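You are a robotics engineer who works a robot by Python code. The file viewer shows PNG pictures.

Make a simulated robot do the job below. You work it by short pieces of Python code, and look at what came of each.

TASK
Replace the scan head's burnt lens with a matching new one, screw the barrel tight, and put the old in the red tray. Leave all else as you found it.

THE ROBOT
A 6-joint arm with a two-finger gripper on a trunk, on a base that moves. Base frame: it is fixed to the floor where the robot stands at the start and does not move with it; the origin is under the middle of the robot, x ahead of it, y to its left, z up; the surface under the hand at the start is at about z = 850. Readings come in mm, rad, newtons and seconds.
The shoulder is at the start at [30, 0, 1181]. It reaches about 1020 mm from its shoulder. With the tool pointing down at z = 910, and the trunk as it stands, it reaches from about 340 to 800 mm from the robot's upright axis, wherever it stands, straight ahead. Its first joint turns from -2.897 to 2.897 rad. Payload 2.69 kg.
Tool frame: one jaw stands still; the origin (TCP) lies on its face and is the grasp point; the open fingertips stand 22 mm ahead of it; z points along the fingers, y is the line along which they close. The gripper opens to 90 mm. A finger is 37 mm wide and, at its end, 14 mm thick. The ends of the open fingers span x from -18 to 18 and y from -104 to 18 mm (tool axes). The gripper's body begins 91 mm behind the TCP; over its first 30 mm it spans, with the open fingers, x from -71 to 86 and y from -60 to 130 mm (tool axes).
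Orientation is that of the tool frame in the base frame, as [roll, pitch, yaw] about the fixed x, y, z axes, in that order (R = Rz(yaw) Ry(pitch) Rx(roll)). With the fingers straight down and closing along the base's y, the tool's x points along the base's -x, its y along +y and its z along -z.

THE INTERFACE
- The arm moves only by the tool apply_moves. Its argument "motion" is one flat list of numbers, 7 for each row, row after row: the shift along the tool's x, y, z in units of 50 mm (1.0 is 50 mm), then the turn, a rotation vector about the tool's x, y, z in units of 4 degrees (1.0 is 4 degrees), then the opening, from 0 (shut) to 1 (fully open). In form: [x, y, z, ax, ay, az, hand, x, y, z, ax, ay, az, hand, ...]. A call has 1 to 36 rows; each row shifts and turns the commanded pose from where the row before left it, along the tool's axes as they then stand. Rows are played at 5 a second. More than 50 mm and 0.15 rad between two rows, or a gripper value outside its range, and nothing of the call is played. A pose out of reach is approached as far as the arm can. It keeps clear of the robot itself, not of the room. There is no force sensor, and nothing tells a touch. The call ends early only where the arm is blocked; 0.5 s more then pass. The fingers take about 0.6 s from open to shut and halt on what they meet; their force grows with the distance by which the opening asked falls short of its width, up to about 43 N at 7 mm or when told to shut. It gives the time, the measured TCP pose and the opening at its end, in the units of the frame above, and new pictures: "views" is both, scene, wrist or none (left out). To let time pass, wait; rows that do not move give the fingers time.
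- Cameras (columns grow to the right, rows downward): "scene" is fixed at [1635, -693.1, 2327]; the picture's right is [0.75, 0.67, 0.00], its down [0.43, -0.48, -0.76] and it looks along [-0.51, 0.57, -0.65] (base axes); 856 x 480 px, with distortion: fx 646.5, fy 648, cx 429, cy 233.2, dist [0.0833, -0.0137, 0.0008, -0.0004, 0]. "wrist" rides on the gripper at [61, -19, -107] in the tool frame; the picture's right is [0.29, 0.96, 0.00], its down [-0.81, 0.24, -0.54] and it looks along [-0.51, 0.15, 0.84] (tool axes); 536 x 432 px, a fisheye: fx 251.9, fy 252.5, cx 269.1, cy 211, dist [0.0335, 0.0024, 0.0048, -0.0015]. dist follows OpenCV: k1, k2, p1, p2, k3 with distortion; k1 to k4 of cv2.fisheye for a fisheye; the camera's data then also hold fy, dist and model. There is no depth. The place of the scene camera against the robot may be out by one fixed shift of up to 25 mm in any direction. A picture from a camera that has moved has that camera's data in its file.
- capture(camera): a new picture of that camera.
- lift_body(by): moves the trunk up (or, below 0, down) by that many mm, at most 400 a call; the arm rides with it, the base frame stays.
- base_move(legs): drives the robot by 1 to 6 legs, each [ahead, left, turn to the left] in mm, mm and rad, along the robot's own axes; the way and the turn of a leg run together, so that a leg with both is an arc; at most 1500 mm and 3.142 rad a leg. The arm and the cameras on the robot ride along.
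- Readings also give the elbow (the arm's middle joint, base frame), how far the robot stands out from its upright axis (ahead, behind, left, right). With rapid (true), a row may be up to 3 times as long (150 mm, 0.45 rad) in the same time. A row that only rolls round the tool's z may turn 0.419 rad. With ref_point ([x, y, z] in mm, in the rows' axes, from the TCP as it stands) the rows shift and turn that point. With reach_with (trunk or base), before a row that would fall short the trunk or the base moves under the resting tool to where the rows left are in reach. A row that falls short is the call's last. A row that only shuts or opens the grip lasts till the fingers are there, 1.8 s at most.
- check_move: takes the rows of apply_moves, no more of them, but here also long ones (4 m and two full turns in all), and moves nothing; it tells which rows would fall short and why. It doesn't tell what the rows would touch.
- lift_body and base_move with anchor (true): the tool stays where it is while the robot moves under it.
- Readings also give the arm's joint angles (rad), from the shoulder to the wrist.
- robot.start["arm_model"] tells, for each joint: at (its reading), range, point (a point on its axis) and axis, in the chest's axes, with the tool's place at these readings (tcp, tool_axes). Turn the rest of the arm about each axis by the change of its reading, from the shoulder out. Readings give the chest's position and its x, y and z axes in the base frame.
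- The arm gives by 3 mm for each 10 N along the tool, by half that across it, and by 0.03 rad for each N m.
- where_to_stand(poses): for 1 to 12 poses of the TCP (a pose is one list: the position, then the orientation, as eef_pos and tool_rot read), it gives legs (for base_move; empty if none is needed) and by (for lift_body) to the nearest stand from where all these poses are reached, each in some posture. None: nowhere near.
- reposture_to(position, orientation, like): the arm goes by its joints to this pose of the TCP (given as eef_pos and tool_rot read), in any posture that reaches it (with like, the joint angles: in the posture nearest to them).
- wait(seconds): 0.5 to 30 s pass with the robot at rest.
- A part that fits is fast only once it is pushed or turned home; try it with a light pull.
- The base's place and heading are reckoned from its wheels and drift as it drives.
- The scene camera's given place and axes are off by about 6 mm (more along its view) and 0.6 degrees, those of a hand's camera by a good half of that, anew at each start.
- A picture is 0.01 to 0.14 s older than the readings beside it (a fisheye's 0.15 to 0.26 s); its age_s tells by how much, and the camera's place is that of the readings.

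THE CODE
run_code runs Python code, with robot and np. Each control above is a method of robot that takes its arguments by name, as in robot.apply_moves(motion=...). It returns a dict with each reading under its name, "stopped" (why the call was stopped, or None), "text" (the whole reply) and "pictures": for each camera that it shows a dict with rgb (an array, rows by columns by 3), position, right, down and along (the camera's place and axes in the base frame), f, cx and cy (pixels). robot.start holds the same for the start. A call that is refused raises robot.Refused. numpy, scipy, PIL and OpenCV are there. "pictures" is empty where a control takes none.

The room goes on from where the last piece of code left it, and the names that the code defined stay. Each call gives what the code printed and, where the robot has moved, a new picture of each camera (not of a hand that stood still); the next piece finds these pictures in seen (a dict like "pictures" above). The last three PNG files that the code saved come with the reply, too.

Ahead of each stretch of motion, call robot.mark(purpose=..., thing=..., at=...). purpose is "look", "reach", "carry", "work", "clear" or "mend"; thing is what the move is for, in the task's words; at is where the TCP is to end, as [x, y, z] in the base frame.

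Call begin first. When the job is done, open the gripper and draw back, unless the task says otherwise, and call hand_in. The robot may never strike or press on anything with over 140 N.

Request:
begin()

```text
The code runs in /workdir/runs/start0.
clock: 0.0
eef_pos: [417.2, 242.0, 1144.8]
tool_rot: [-3.14, -0.002, 3.14]
finger_gap: 89.8
joint angles: [-0.559, 0.215, 0.0, 1.974, 0.0, 0.951, 0.559]
elbow: [136.7, 62.4, 1569.3]
trunk travel left (down, up): [-250.0, 290.0]
robot x, y, heading: [-0.6, 1.1, -0.001]
stands out: [508.0, 270.0, 380.0, 270.0]
chest position: [2.3, 1.2, 1180.0]
chest axes: [[1.0, 0.0, -0.0021], [0.0, 1.0, -0.001], [0.0021, 0.001, 1.0]]
at 0 s; pictures: scene, wrist
```

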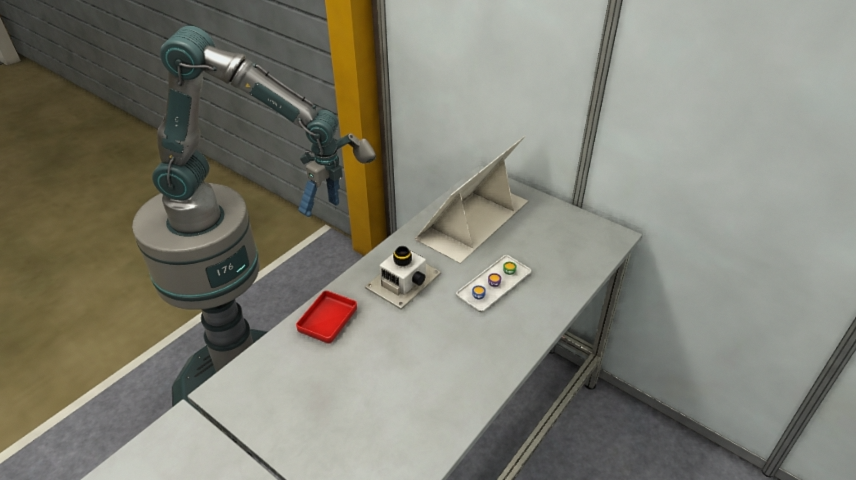

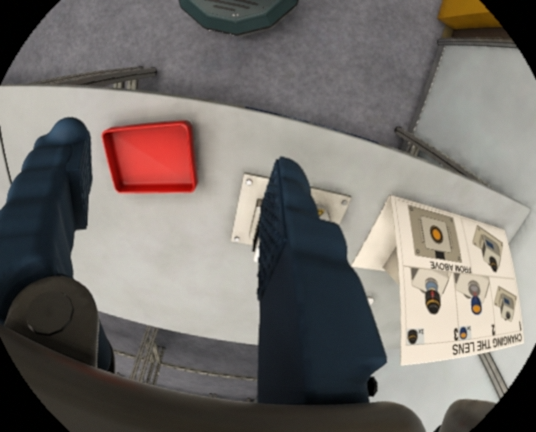

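```python
from PIL import Image
import cv2, json
print(robot.start.keys())
print(robot.start['text'])
print(robot.start['arm_model'])
P=robot.start['pictures']
for k,v in P.items():
    print(k,{a:b for a,b in v.items() if a!='rgb'})
def crop(p,box,s,name):
    im=Image.fromarray(p['rgb'] if isinstance(p,dict) else p).crop(box)
    im=im.resize((int(im.width*s),int(im.height*s)),Image.LANCZOS); im.save(name); return im
crop(P['scene'],(340,200,560,330),6,'a.png')
im=crop(P['wrist'],(370,180,536,380),6,'b.png').rotate(180); im.save('b.png')
```

```text
dict_keys(['stopped', 'text', 'clock', 'eef_pos', 'tool_rot', 'finger_gap', 'joint angles', 'elbow', 'trunk travel left (down, up)', 'robot x, y, heading', 'stands out', 'chest position', 'chest axes', 'pictures', 'arm_model'])
clock: 0.0
eef_pos: [417.2, 242.0, 1144.8]
tool_rot: [-3.14, -0.002, 3.14]
finger_gap: 89.8
joint angles: [-0.559, 0.215, 0.0, 1.974, 0.0, 0.951, 0.559]
elbow: [136.7, 62.4, 1569.3]
trunk travel left (down, up): [-250.0, 290.0]
robot x, y, heading: [-0.6, 1.1, -0.001]
stands out: [508.0, 270.0, 380.0, 270.0]
chest position: [2.3, 1.2, 1180.0]
chest axes: [[1.0, 0.0, -0.0021], [0.0, 1.0, -0.001], [0.0021, 0.001, 1.0]]
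{'at': [-0.55868, 0.21502, 0.0, 1.97397, -0.0007, 0.95173, 0.55903], 'range': [[-2.86234, 2.86234], [-1.46608, 2.05949], [0.0, 0.0], [0.03491, 2.56563], [-2.86234, 2.86234], [-2.00713, 2.00713], [-3.00197, 3.00197]], 'point': [[27.9, -1.0, -172.4], [27.5, -1.2, 0.7], [49.3, 12.4, 119.7], [132.9, 64.7, 388.8], [235.2, 128.7, 351.9], [411.4, 238.8, 204.8], [411.6, 238.8, 134.8]], 'axis': [[0.0021, 0.001, -1.0], [-0.53, 0.848, -0.0002], [0.0, 0.0, 0.0], [-0.53, 0.848, -0.0002], [0.6922, 0.4325, -0.5778], [-0.5304, 0.8477, -0.0009], [0.0031, 0.0009, -1.0]], 'slides': [False, False, False, False, False, False, False], 'tcp': [412.1, 239.0, -33.2], 'tool_axes': [[-1.0, 0.0, -0.0031], [0.0, 1.0, 0.0009], [0.0031, 0.0009, -1.0]]}
scene {'position': array([1635. , -693.1, 2327. ]), 'right': array([0.7463, 0.6656, 0.    ]), 'down': array([ 0.4306, -0.4828, -0.7625]), 'along': array([-0.5075,  0.5691, -0.647 ]), 'f': 646.5, 'cx': 429.0, 'cy': 233.2, 'fy': 648.0, 'dist': array([ 0.0833, -0.0137,  0.0008, -0.0004,  0.    ]), 'model': 'radial', 'age_s': 0.042}
wrist {'position': array([ 355.3,  222.4, 1251.8]), 'right': array([-2.883e-01,  9.575e-01, -1.000e-04]), 'down': array([0.8097, 0.2439, 0.5339]), 'along': array([ 0.5112,  0.1539, -0.8455]), 'f': 251.9, 'cx': 269.1, 'cy': 211.0, 'fy': 252.5, 'dist': array([ 0.0335,  0.0024,  0.0048, -0.0015]), 'model': 'fisheye', 'age_s': 0.241}
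at 0 s; pictures: a.png, b.png
```

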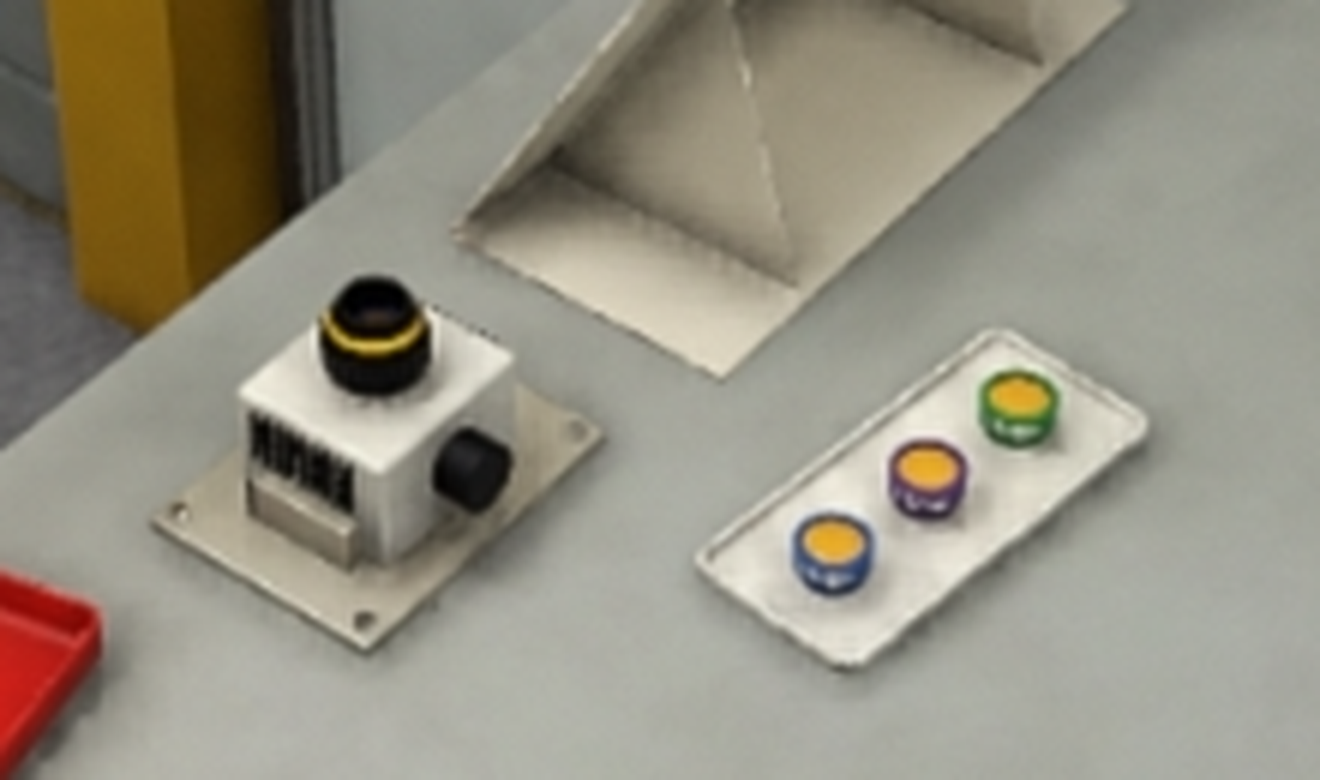

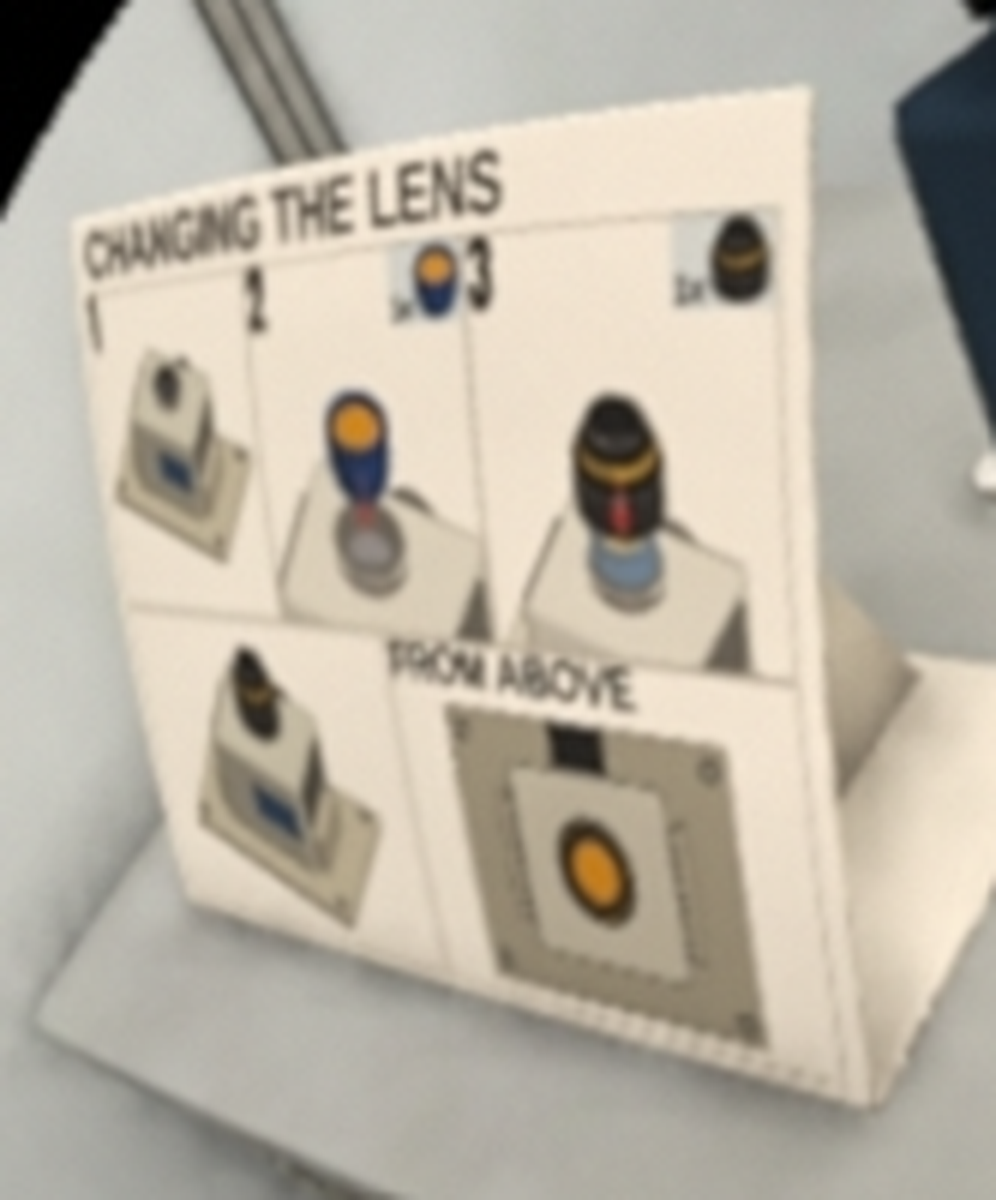

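```python
from scipy.spatial.transform import Rotation as Rot
def Kof(p): return np.array([[p['f'],0,p['cx']],[0,p['fy'],p['cy']],[0,0,1.]])
def Rc(p): return np.array([p['right'],p['down'],p['along']])
def ray(p,uv):
    uv=np.array(uv,float).reshape(-1,1,2)
    if p['model']=='fisheye': n=cv2.fisheye.undistortPoints(uv,Kof(p),np.array(p['dist'],float))
    else: n=cv2.undistortPoints(uv,Kof(p),np.array(p['dist'],float))
    n=n.reshape(-1,2); d=np.c_[n,np.ones(len(n))]@Rc(p)
    d/=np.linalg.norm(d,axis=1)[:,None]
    return d[0] if len(d)==1 else d
def proj(p,X):
    X=(np.array(X,float).reshape(-1,3)-p['position'])@Rc(p).T
    if p['model']=='fisheye':
        r=np.hypot(X[:,0],X[:,1]); th=np.arctan2(r,X[:,2]); k=p['dist']
        td=th*(1+k[0]*th**2+k[1]*th**4+k[2]*th**6+k[3]*th**8)
        s=td/np.maximum(r,1e-9)
        u=np.c_[p['f']*X[:,0]*s+p['cx'],p['fy']*X[:,1]*s+p['cy']]
    else:
        u=cv2.projectPoints(X.reshape(-1,1,3),np.zeros(3),np.zeros(3),Kof(p),np.array(p['dist'],float))[0].reshape(-1,2)
    return u[0] if len(u)==1 else u
def onz(p,uv,z):
    d=ray(p,uv); return p['position']+d*((z-p['position'][2])/d[...,2])[...,None]
def tri(obs):
    A=np.zeros((3,3));b=np.zeros(3)
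    for p,uv in obs:
        d=ray(p,uv);M=np.eye(3)-np.outer(d,d);A+=M;b+=M@p['position']
    X=np.linalg.solve(A,b)
    return X,[np.round(proj(p,X)-uv,1) for p,uv in obs]
np.set_printoptions(precision=2,suppress=True)
S0=P['scene'];W0=P['wrist']
def sc(x,y): return (340+(x+.5)/6-.5,200+(y+.5)/6-.5)
for n,uv,z in [('plate1',sc(152,522),853),('plate2',sc(367,652),853),('plate3',sc(605,435),853),('blue',sc(833,541),870),('purple',sc(927,466),870),('green',sc(1019,396),870),
  ('traya',sc(697,562),858),('trayb',sc(850,668),858),('trayc',sc(1150,422),858),('trayd',sc(997,328),858),('card',sc(722,377),852),('card2',sc(455,237),852),
  ('boxtop',sc(240,392),920),('boxtop',sc(378,473),920),('boxtop',sc(515,358),920),('barrel',sc(375,300),960),('red',(326,315),855)]:
    print(n,onz(S0,uv,z))
crop(W0,(80,100,400,290),4,'b.png')
crop(S0,(280,220,460,360),6,'a.png')
```

```text
plate1 [501.12 269.61 853.  ]
plate2 [652.03 277.78 853.  ]
plate3 [638.13 481.22 853.  ]
blue [791.6  486.95 870.  ]
purple [794.22 564.76 870.  ]
green [798.45 641.93 870.  ]
traya [740.84 436.76 858.  ]
trayb [847.54 431.16 858.  ]
trayc [857.18 683.87 858.  ]
trayd [749.22 689.82 858.  ]
card [655.62 560.65 852.  ]
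card2 [463.72 549.15 852.  ]
boxtop [517.6 324.  920. ]
boxtop [614.27 328.26 920.  ]
boxtop [608.62 440.58 920.  ]
barrel [552.35 392.66 960.  ]
red [501.97 104.96 855.  ]
at 0 s; pictures: b.png, a.png
```

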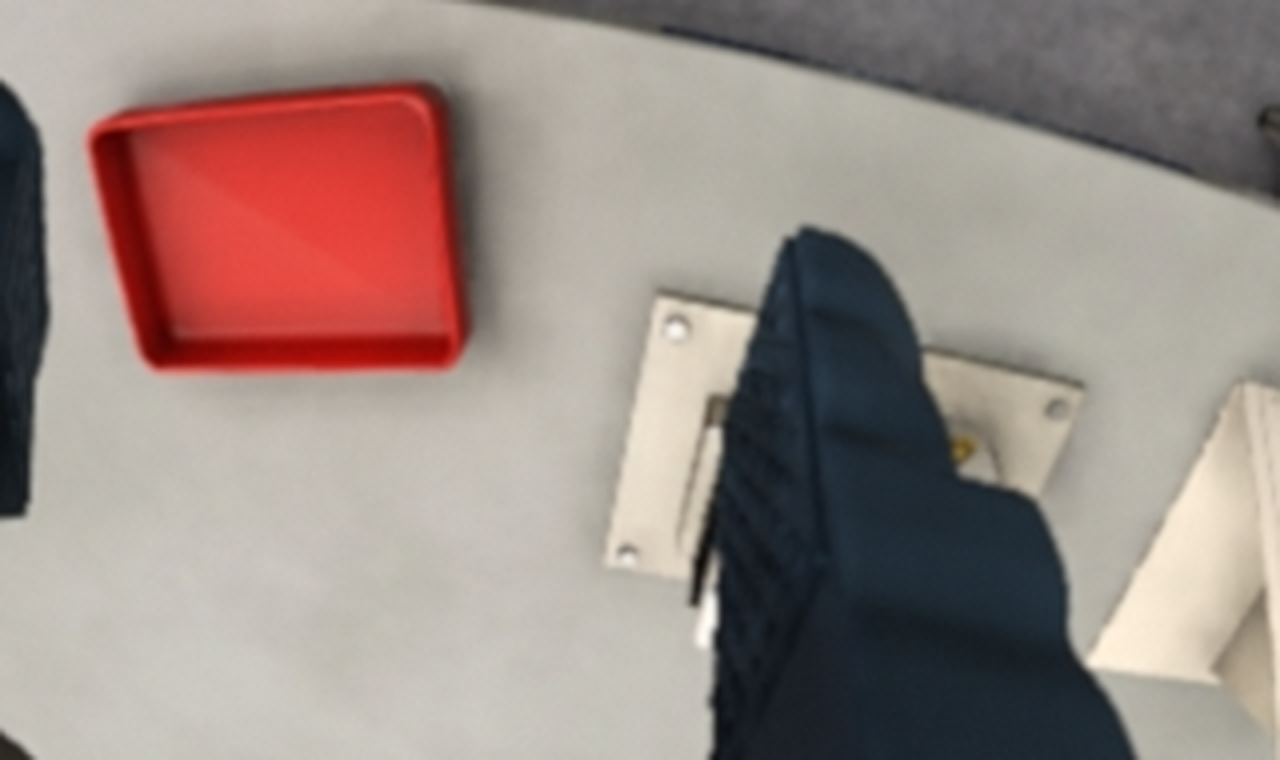

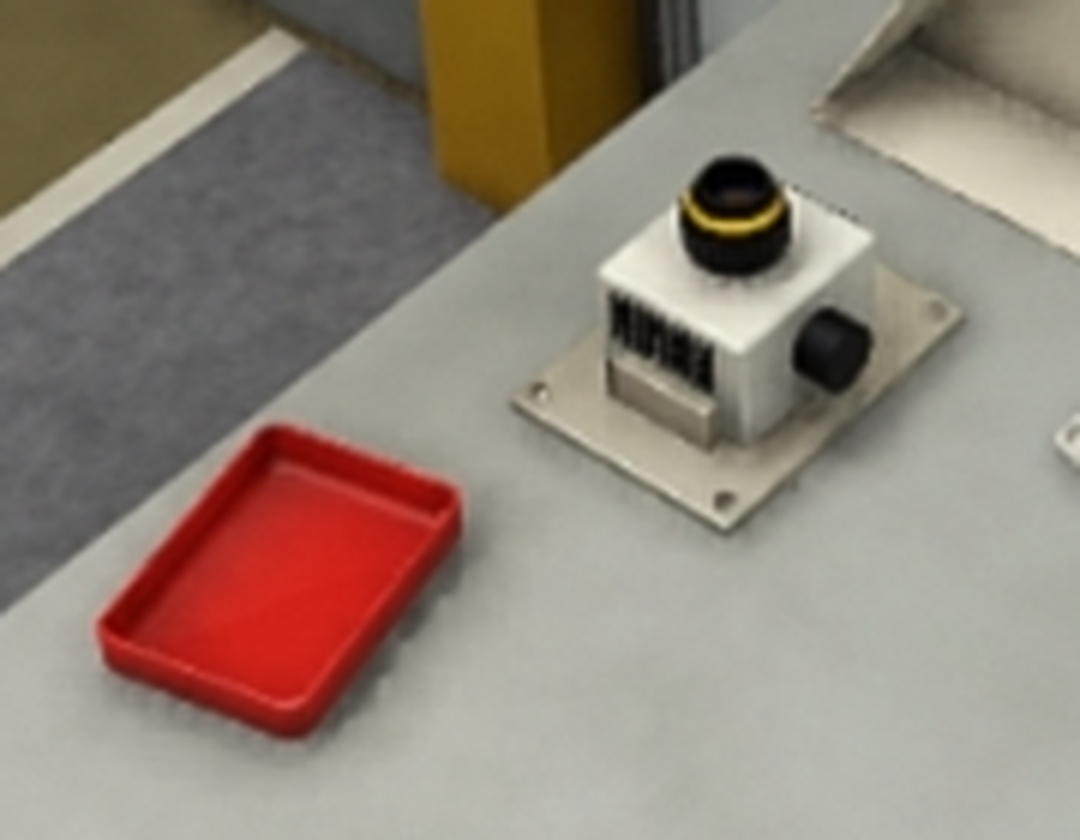

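```python
def wc(x,y): return (80+(x+.5)/4-.5,100+(y+.5)/4-.5)
def s2(x,y): return (280+(x+.5)/6-.5,220+(y+.5)/6-.5)
for n,a,b in [('c1',s2(512,402),wc(657,291)),('c2',s2(727,532),wc(604,567)),('b1',s2(540,391),wc(677,327)),('b2',s2(724,499),wc(627,553)),('card',s2(815,115),wc(1241,381)),('card2',sc(722,377),wc(1088,665))]:
    print(n,tri([(S0,a),(W0,b)]),onz(S0,a,853),onz(W0,b,853))
print(onz(W0,wc(1084,385),853),onz(W0,wc(1057,409),855))
for uv in [(95,128),(435,86),(463,365),(150,370)]: print(onz(W0,wc(*uv),872))
for uv in [(100,632),(275,425),(462,492),(295,710)]: print(onz(S0,s2(*uv),872))
```

```text
c1 (array([524.06, 238.29, 886.29]), [array([-2.8,  1.3]), array([4.2, 4.2])]) [501.12 269.61 853.  ] [533.75 230.72 853.  ]
c2 (array([670.67, 247.71, 882.82]), [array([-2.6,  1.7]), array([3.7, 3.4])]) [652.03 277.78 853.  ] [689.59 240.62 853.  ]
b1 (array([534.17, 249.59, 892.18]), [array([-2.7,  1.3]), array([4.2, 4.1])]) [506.35 285.32 853.  ] [547.96 243.37 853.  ]
b2 (array([656.67, 257.97, 887.25]), [array([-3.2,  2.1]), array([4.5, 4.2])]) [634.79 293.58 853.  ] [677.05 250.04 853.  ]
card (array([489.63, 508.09, 878.63]), [array([-2.6,  3.6]), array([6.6, 4.8])]) [463.32 549.61 853.  ] [493.99 507.69 853.  ]
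card2 (array([675.51, 522.37, 873.8 ]), [array([-2.5,  3.9]), array([5.3, 4.1])]) [656.28 559.8  853.  ] [684.06 519.1  853.  ]
[520.8 430.8 853. ] [535.59 422.75 855.  ]
[512.86 -27.94 872.  ]
[464.14 125.04 872.  ]
[582.35 156.49 872.  ]
[627.84   1.77 872.  ]
[478.99  11.44 872.  ]
[435.29 163.27 872.  ]
[543.52 194.95 872.  ]
[588.73  41.75 872.  ]
at 0 s; pictures: none, as the robot has not moved
```

```python
crop(S0,(400,120,560,280),6,'a.png')
im=Image.fromarray(S0['rgb']).crop((270,90,400,230)).resize((130*8,140*8),Image.LANCZOS)
from PIL import ImageDraw
d=ImageDraw.Draw(im)
def pose(r): return np.array(r['eef_pos'],float),Rot.from_euler('xyz',r['tool_rot']).as_matrix()
p0,R0=pose(robot.start)
for q,c in [((0,0,0),'red'),((0,-97,22),'red'),((0,7,22),'red'),((61,-19,-107),'yellow'),((0,130,-107),'cyan'),((0,0,-168),'white'),((86,0,-107),'lime'),((-71,0,-107),'lime')]:
    u=(proj(S0,p0+R0@np.array(q))+.5-[270,90])*8
    d.ellipse([u[0]-5,u[1]-5,u[0]+5,u[1]+5],outline=c,width=2)
im.save('b.png')
```

```text
at 0 s; pictures: a.png, b.png
```

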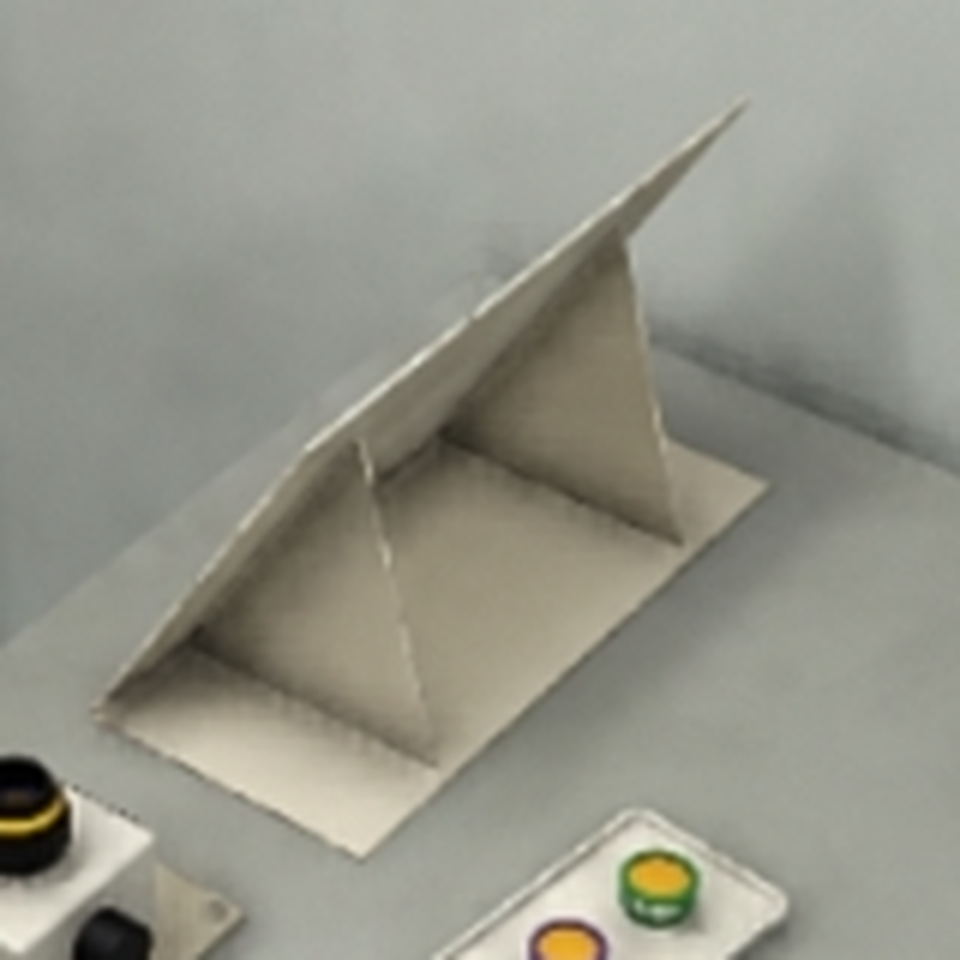

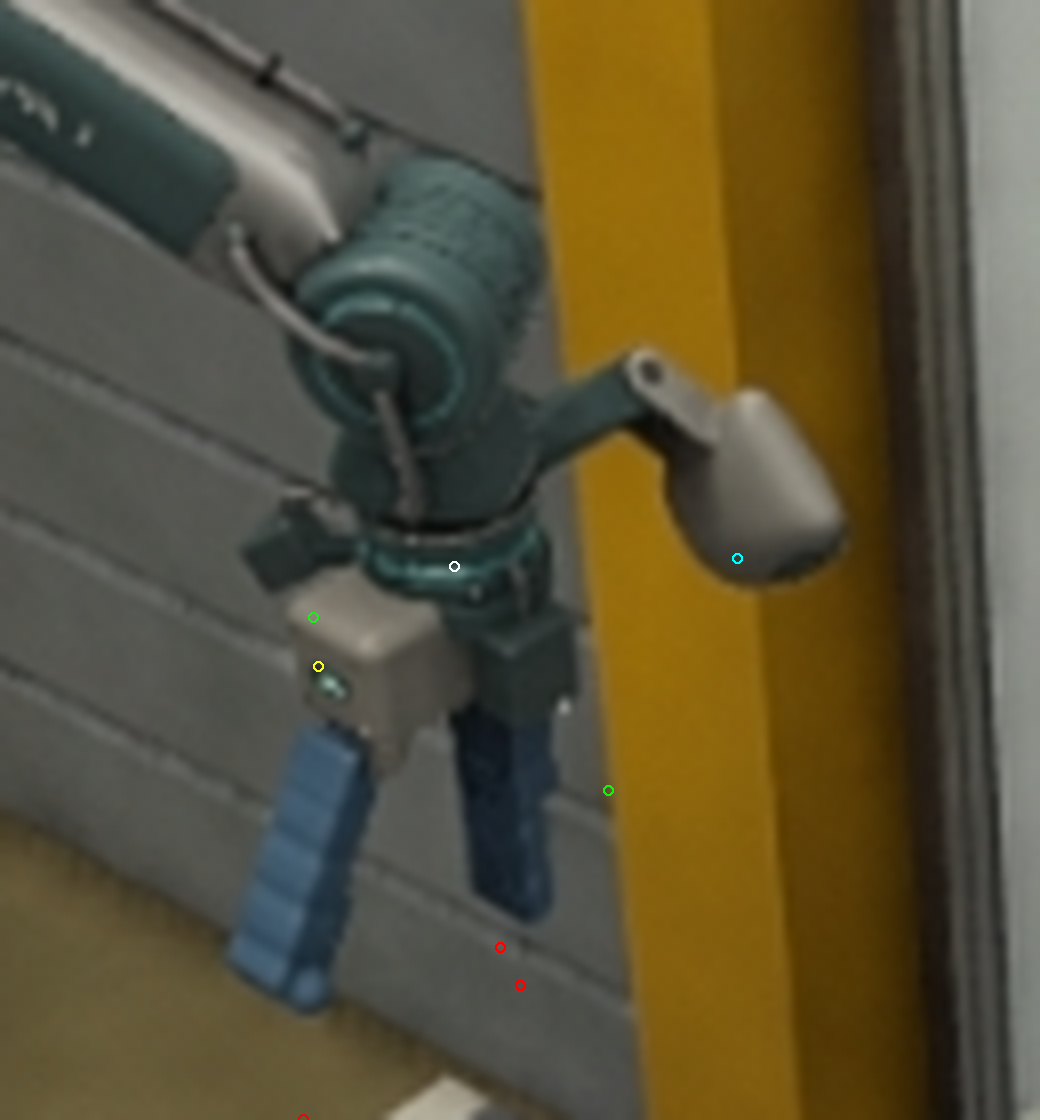

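```python
from scipy.optimize import least_squares
def s3(x,y): return (400+(x+.5)/6-.5,120+(y+.5)/6-.5)
def wb(x,y): return (536-(x+.5)/6-.5,380-(y+.5)/6-.5)
pairs=[(s2(512,402),wc(657,291),853),(s2(727,532),wc(604,567),853),(s2(540,391),wc(677,327),856),(s2(724,499),wc(627,553),856),(s3(362,858),wc(1088,665),852),(s3(92,713),wc(1241,381),853),
 (s2(100,632),wc(95,128),872),(s2(275,425),wc(435,86),872),(s2(462,492),wc(463,365),872),(s2(295,710),wc(150,370),872)]
def adj(p,x):
    q=dict(p);R=Rot.from_rotvec(x[3:6]).as_matrix()
    q['position']=p['position']+x[:3]
    for k in('right','down','along'): q[k]=R@p[k]
    return q
def res(x):
    q=adj(S0,x);r=[]
    for a,b,z in pairs: r+=list((proj(q,onz(W0,b,z))-a)/1.0)
    r+=list((proj(q,p0+R0@np.array([0,7,20]))-(np.array([525,905])/8+[270,90]))/2)
    return np.r_[r,x[:3]/15,x[3:]/0.008]
sol=least_squares(res,np.zeros(6),x_scale=[10]*3+[.01]*3);xs=sol.x;print(xs[:3],np.degrees(xs[3:]),sol.fun)
S=adj(S0,xs)
print('card top near',tri([(S,s3(308,447)),(W0,wb(810,88))]))
print('card top far',tri([(S,s3(747,98)),(W0,wb(72,218))]))
for n,uv,z in [('plate1',sc(152,522),853),('plate2',sc(367,652),853),('plate3',sc(605,435),853),('blue',sc(833,541),875),('purple',sc(927,466),875),('green',sc(1019,396),875),
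  ('boxtop',sc(240,392),930),('boxtop',sc(378,473),930),('boxtop',sc(515,358),930),('barrel',sc(375,300),980),('red',(326,315),855)]:
    print(n,onz(S,uv,z))
```

```text
[ 27.29 -21.75   1.72] [-0.27 -0.27  0.3 ] [-0.34 -0.55  1.19  0.32  0.55  0.45  0.25  1.11 -0.86 -0.76 -0.26 -0.35
 -0.79 -0.08 -1.2  -1.31  0.97  0.54  0.29  1.28  0.42 -1.11  1.82 -1.45
  0.11 -0.58 -0.59  0.67]
card top near (array([ 643.92,  517.26, 1115.56]), [array([ 0.1, -0.2]), array([-0.3, -0.2])])
card top far (array([ 618.86,  936.53, 1115.72]), [array([0.1, 0.4]), array([0.5, 0.2])])
plate1 [536.49 229.76 853.  ]
plate2 [686.08 239.12 853.  ]
plate3 [671.85 440.67 853.  ]
blue [826.87 443.75 875.  ]
purple [829.25 520.6  875.  ]
green [833.24 596.79 875.  ]
boxtop [560.58 276.77 930.  ]
boxtop [655.66 281.8  930.  ]
boxtop [649.89 392.24 930.  ]
barrel [602.71 336.59 980.  ]
red [537.61  66.43 855.  ]
at 0 s; pictures: none, as the robot has not moved
```

```python
for uv in [(186,398),(300,306),(400,228),(641,235),(445,478)]: print('table',onz(S,uv,850))
for uv in [(20,87),(200,98),(400,150),(528,209)]: print('table w',onz(W0,uv,850))
for uv in [(352,247),(365,254),(388,240),(398,232),(172,395),(265,335)]: print('floor',onz(S,uv,0))
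for uv in [(440,22),(450,28),(498,28),(155,70),(397,128),(240,35),(180,0),(297,0)]: print('floor w',onz(W0,uv,0))
def rpy(psi): # tool down, tool y at azimuth psi (deg)
    return [np.pi,0,np.radians(psi+90)]
def Rpsi(psi): return Rot.from_euler('xyz',rpy(psi)).as_matrix()
print(Rpsi(90))
r=robot.where_to_stand(poses=[[604,364,965]+rpy(90),[827,465,865]+rpy(90),[833,617,865]+rpy(90),[545,80,870]+rpy(90),[833,617,1000]+rpy(90)])
print(r['text'])
crop(S0,(120,150,420,420),4,'a.png')
crop(W0,(0,0,536,220),2.5,'b.png')
```

```text
table [ 480.35 -372.45  850.  ]
table [445.95  40.27 850.  ]
table [416.41 514.94 850.  ]
table [1063.7  1048.59  850.  ]
table [1146.34  -83.59  850.  ]
table w [ 460.25 -271.82  850.  ]
table w [428.74 130.96 850.  ]
table w [407.15 482.88 850.  ]
table w [384.77 981.6  850.  ]
floor [-381.7   935.14    0.  ]
floor [-289.46  943.4     0.  ]
floor [-278.08 1105.23    0.  ]
floor [-284.22 1189.82    0.  ]
floor [-256.1  -205.67    0.  ]
floor [-231.23  250.76    0.  ]
floor w [-221.03  954.09    0.  ]
floor w [-226.   1023.61    0.  ]
floor w [-430.35 1337.54    0.  ]
floor w [ 490.54 -322.95    0.  ]
floor w [411.91 955.22   0.  ]
floor w [243.19  49.89   0.  ]
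floor w [ 131.83 -273.86    0.  ]
floor w [  6.81 248.04   0.  ]
[[-1.  0.  0.]
 [ 0.  1.  0.]
 [ 0.  0. -1.]]
legs: [[225.0, 375.0, 0.0]]
by: 0.0
at 0 s; pictures: scene, wrist, a.png, b.png
```

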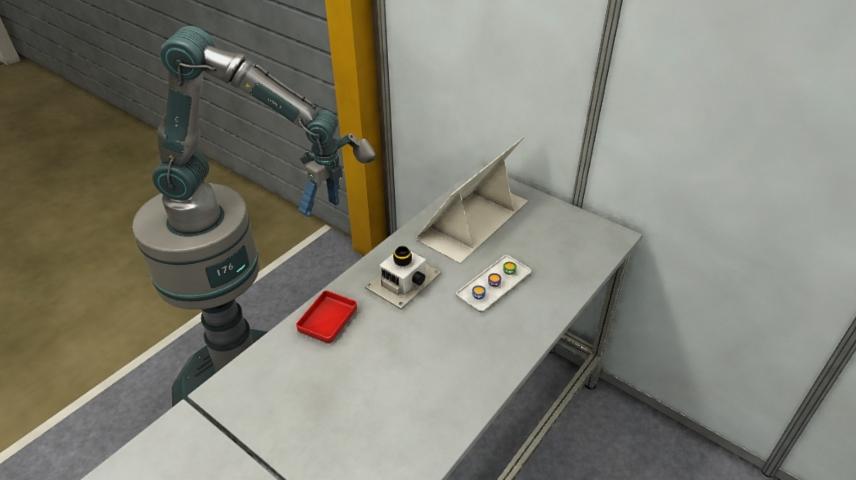

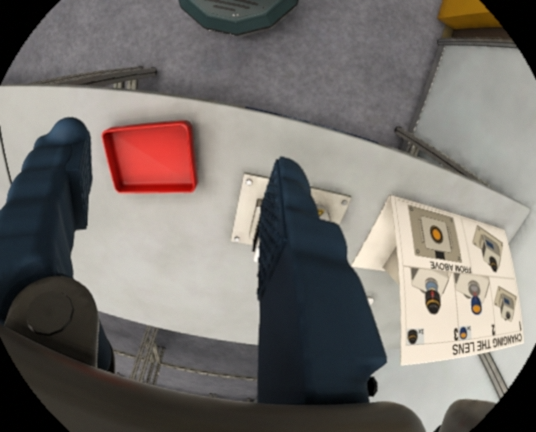

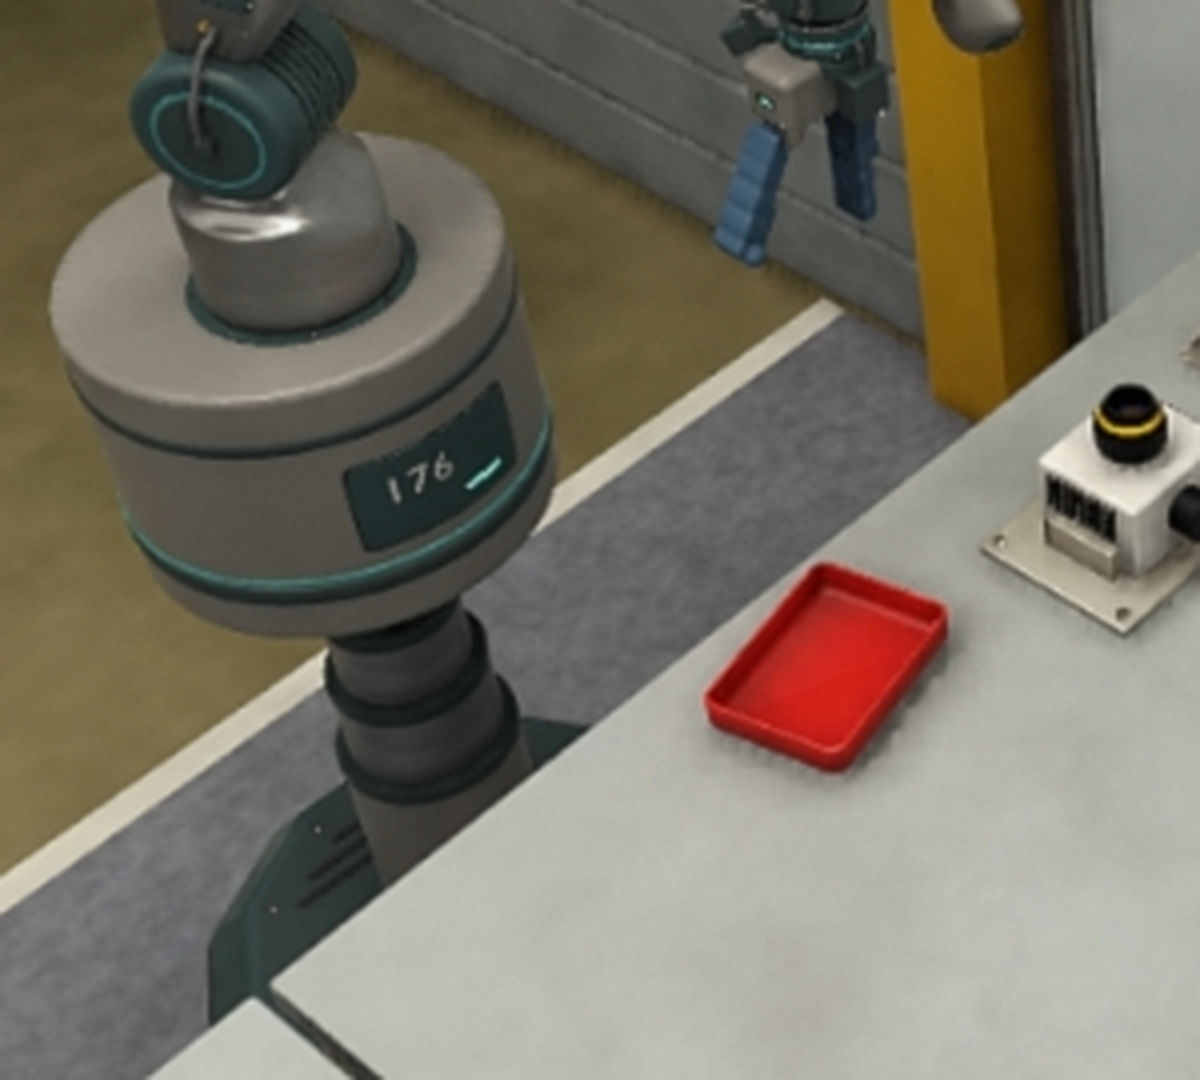

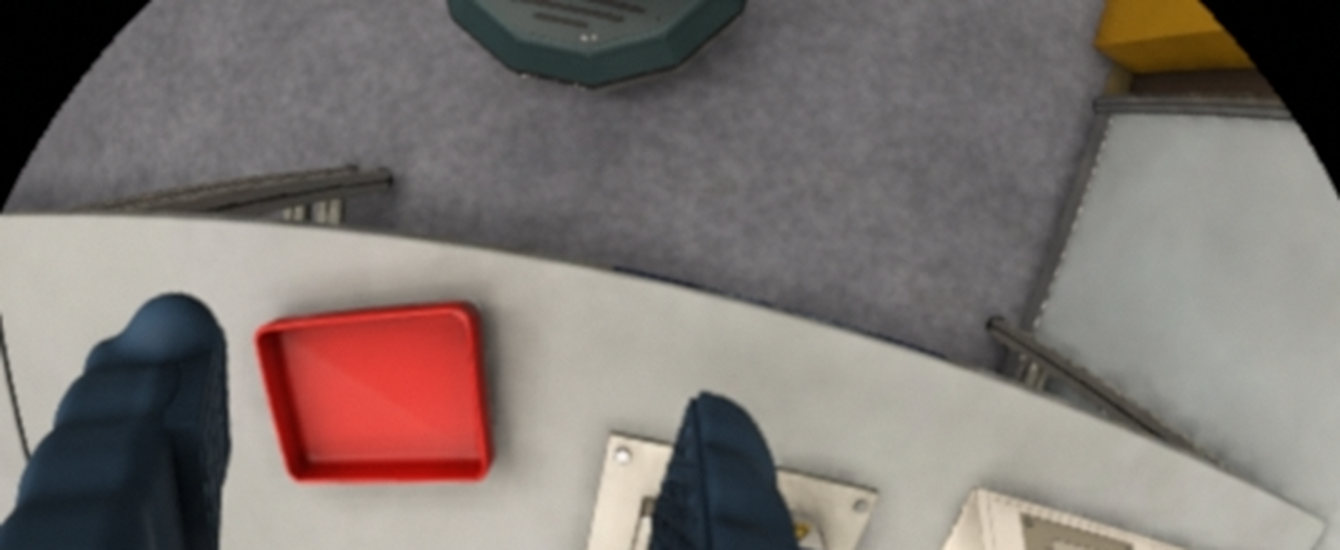

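```python
robot.mark(purpose='reach',thing='barrel',at=[537,572,1145])
r=robot.base_move(legs=[[120,330,0]])
print(r['text'])
W1=robot.capture(camera='wrist')['pictures']['wrist'];S1=r['pictures']['scene']
crop(W1,(0,0,536,432),2.5,'b.png')
```

```text
clock: 2.3
eef_pos: [539.1, 568.3, 1145.9]
tool_rot: [-3.141, -0.001, 3.138]
finger_gap: 89.8
joint angles: [-0.557, 0.211, 0.0, 1.977, 0.0, 0.953, 0.559]
elbow: [259.2, 394.2, 1570.8]
trunk travel left (down, up): [-250.0, 290.0]
robot x, y, heading: [123.5, 330.7, -0.004]
stands out: [507.0, 270.0, 378.0, 270.0]
chest position: [125.3, 331.1, 1180.4]
chest axes: [[1.0, -0.0035, -0.0018], [0.0035, 1.0, -0.0007], [0.0018, 0.0007, 1.0]]
at 2 s; pictures: scene, wrist, b.png
```

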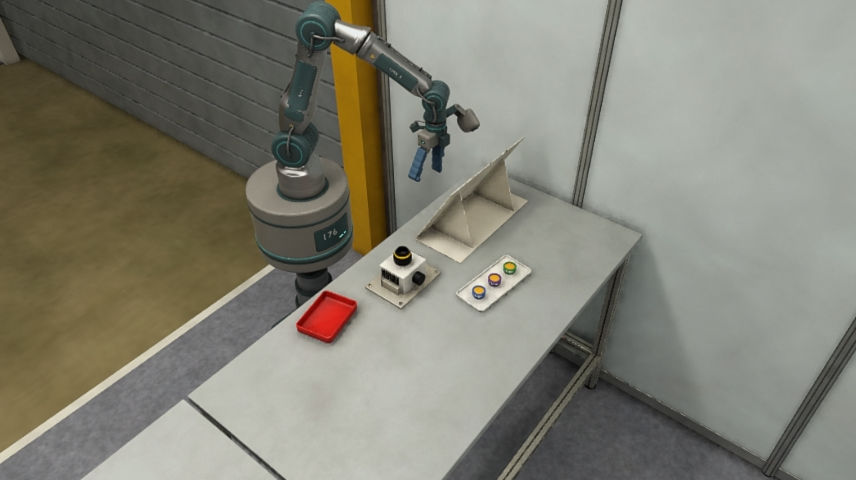

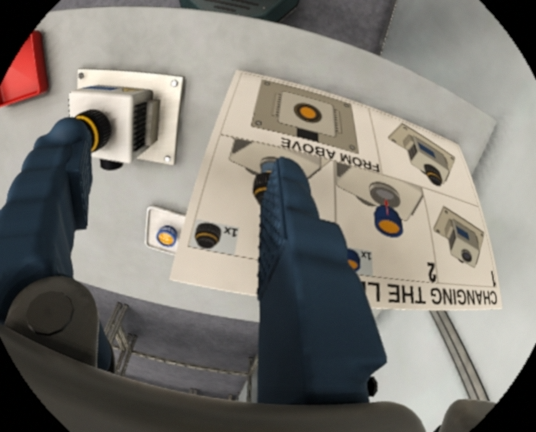

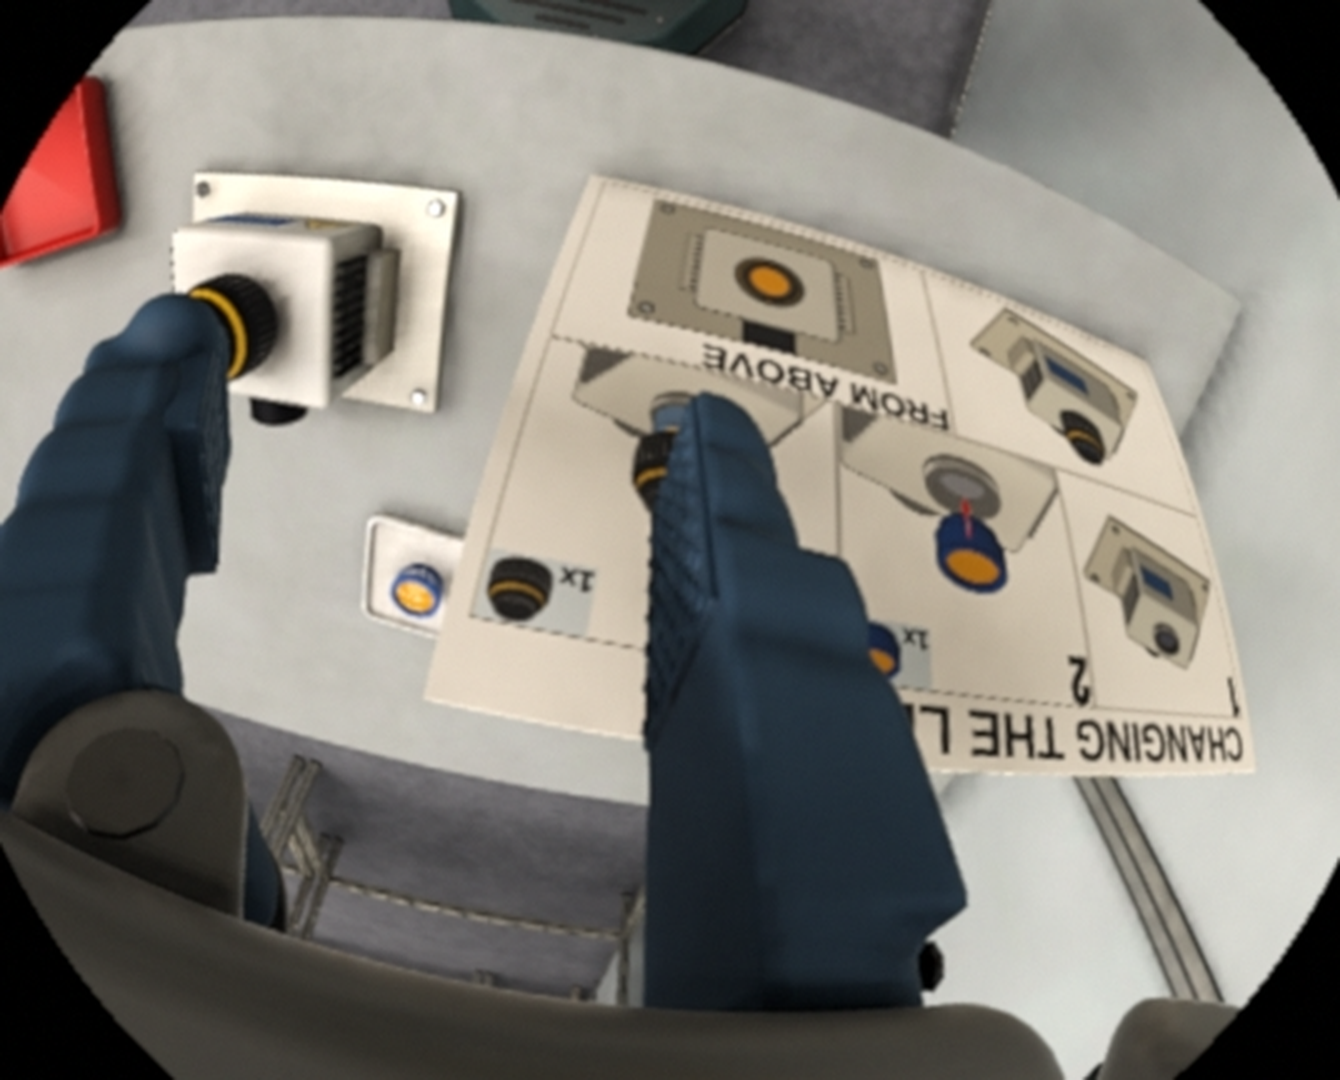

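```python
crop(W1,(50,55,200,185),8,'a.png')
crop(W1,(320,140,500,290),6,'b.png').rotate(180).save('b.png')
crop(S1,(390,70,500,195),8,'c.png')
```

```text
at 2 s; pictures: a.png, b.png, c.png
```

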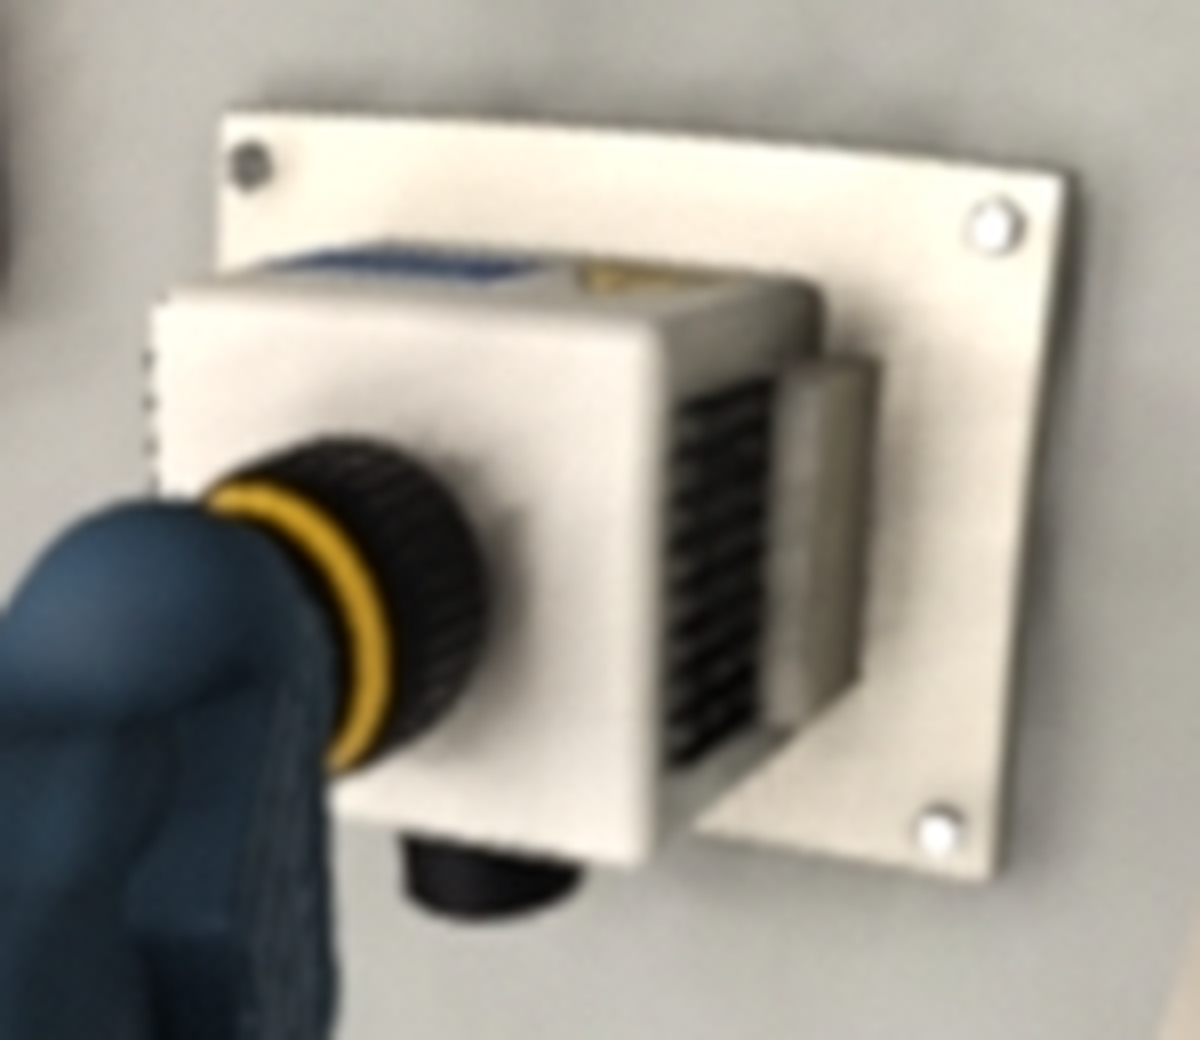

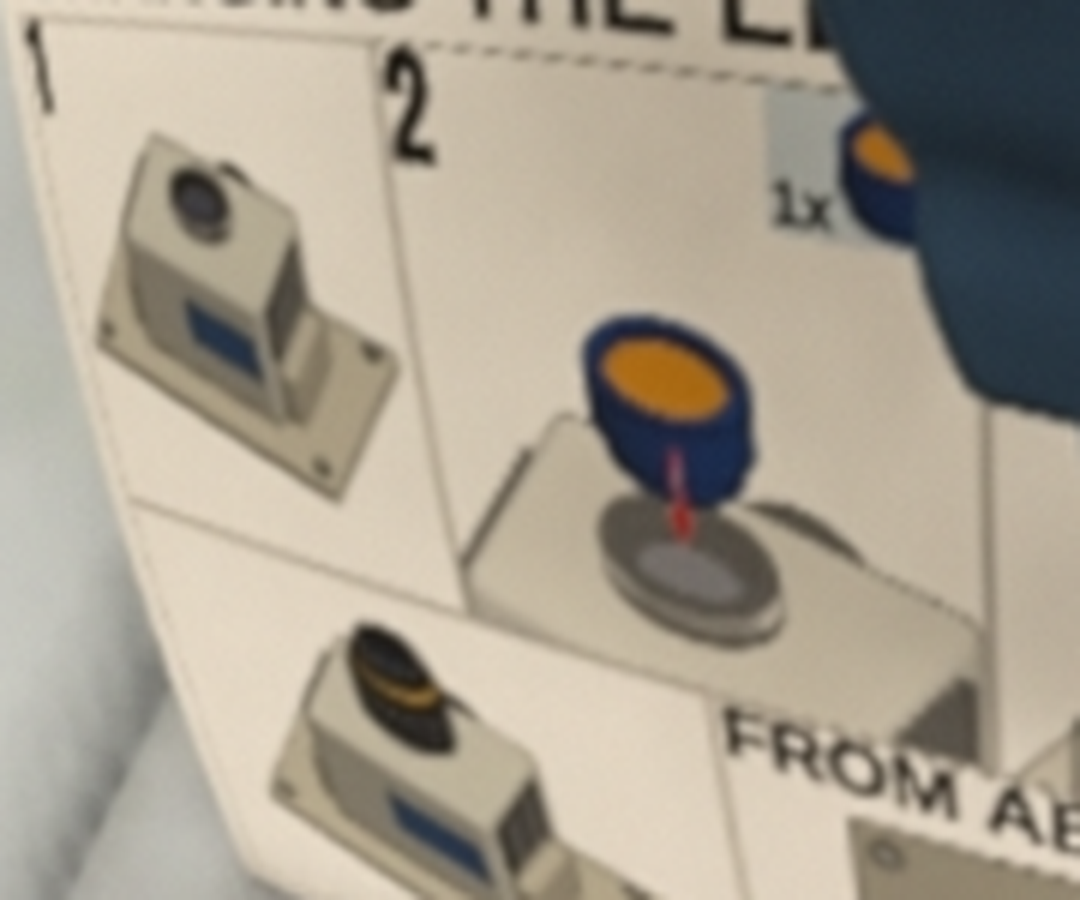

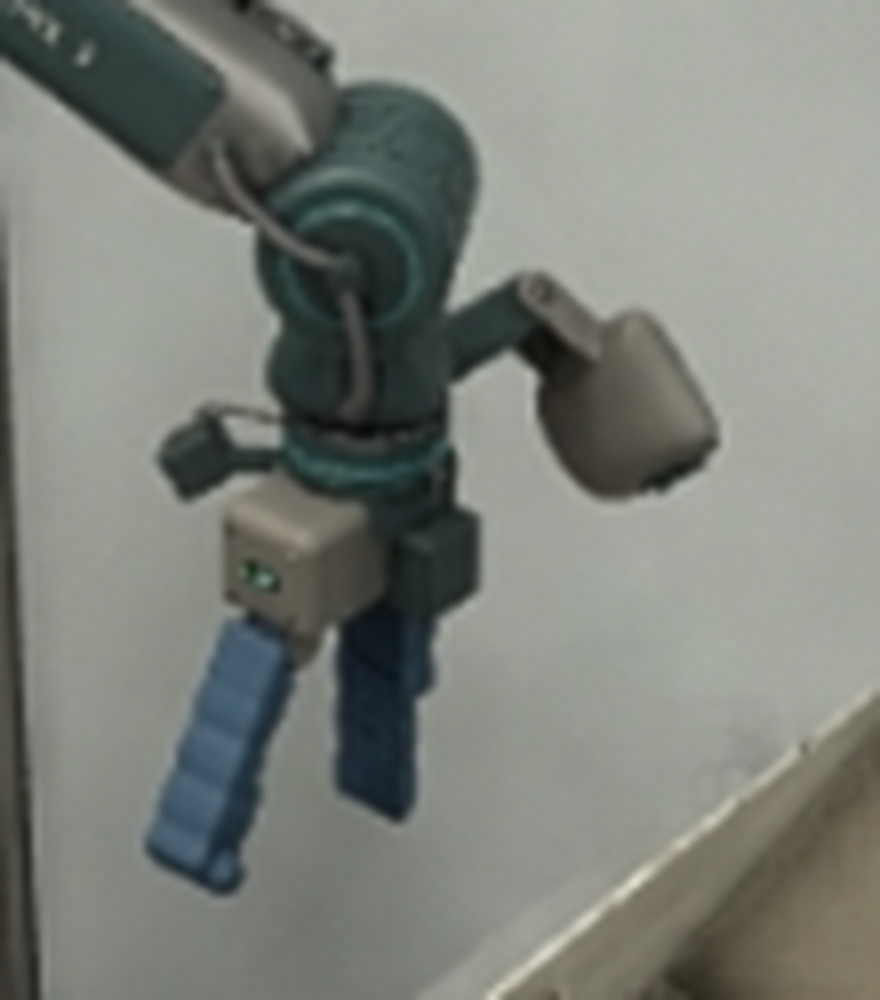

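```python
def w1(x,y): return (50+(x+.5)/8-.5,55+(y+.5)/8-.5)
print(tri([(W0,wc(657,291)),(W1,w1(222,115))]))
print(tri([(W0,wc(677,327)),(W1,w1(250,163))]))
print(tri([(W0,wc(1084,385)),(W1,w1(1065,175))]))
print(tri([(W0,wc(1057,409)),(W1,w1(995,226))]))
print('cardtop',tri([(W0,wb(810,88)),(W1,(425/2.5,699/2.5))]))
for uv in [(222,115),(1065,175),(997,882)]: print(onz(W1,w1(*uv),854))
for uv in [(250,163),(995,226),(938,830)]: print(onz(W1,w1(*uv),857))
for z in (925,930,935,940):
    print(z,[onz(W1,w1(*uv),z) for uv in [(152,298),(658,325),(648,866)]])
print(tri([(S,sc(240,392)),(W1,w1(152,298))]),tri([(S,sc(515,358)),(W1,w1(648,866))]))
print('blue',tri([(S,sc(833,541)),(W1,(416/2.5,597/2.5))]))
```

```text
(array([531.74, 229.66, 863.9 ]), [array([-0.9,  1.4]), array([ 0.9, -1.4])])
(array([541.76, 242.08, 869.13]), [array([-0.5,  0.7]), array([ 0.5, -0.8])])
(array([520.23, 426.75, 859.79]), [array([-0.7,  1. ]), array([ 0.8, -1.2])])
(array([532.2 , 416.68, 866.32]), [array([-0.6,  0.8]), array([ 0.6, -0.9])])
cardtop (array([ 643.37,  515.27, 1118.9 ]), [array([-0.5,  1.6]), array([ 1.3, -2.7])])
[535.71 219.74 854.  ]
[523.   424.03 854.  ]
[675.46 433.63 854.  ]
[545.21 231.36 857.  ]
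[535.17 412.73 857.  ]
[665.08 419.5  857.  ]
925 [array([561.11, 263.09, 925.  ]), array([552.08, 377.39, 925.  ]), array([654.07, 383.17, 925.  ])]
930 [array([559.84, 267.46, 930.  ]), array([550.95, 380.02, 930.  ]), array([651.39, 385.72, 930.  ])]
935 [array([558.57, 271.84, 935.  ]), array([549.82, 382.65, 935.  ]), array([648.71, 388.26, 935.  ])]
940 [array([557.31, 276.21, 940.  ]), array([548.69, 385.28, 940.  ]), array([646.02, 390.8 , 940.  ])]
(array([560.89, 273.01, 933.95]), [array([-0.8, -0.2]), array([1. , 1.5])]) (array([650.97, 388.5 , 933.15]), [array([-0.5,  0.1]), array([0.7, 0.9])])
blue (array([828.28, 439.27, 878.57]), [array([-0.5,  0.2]), array([0.5, 0.6])])
at 2 s; pictures: none, as the robot has not moved
```

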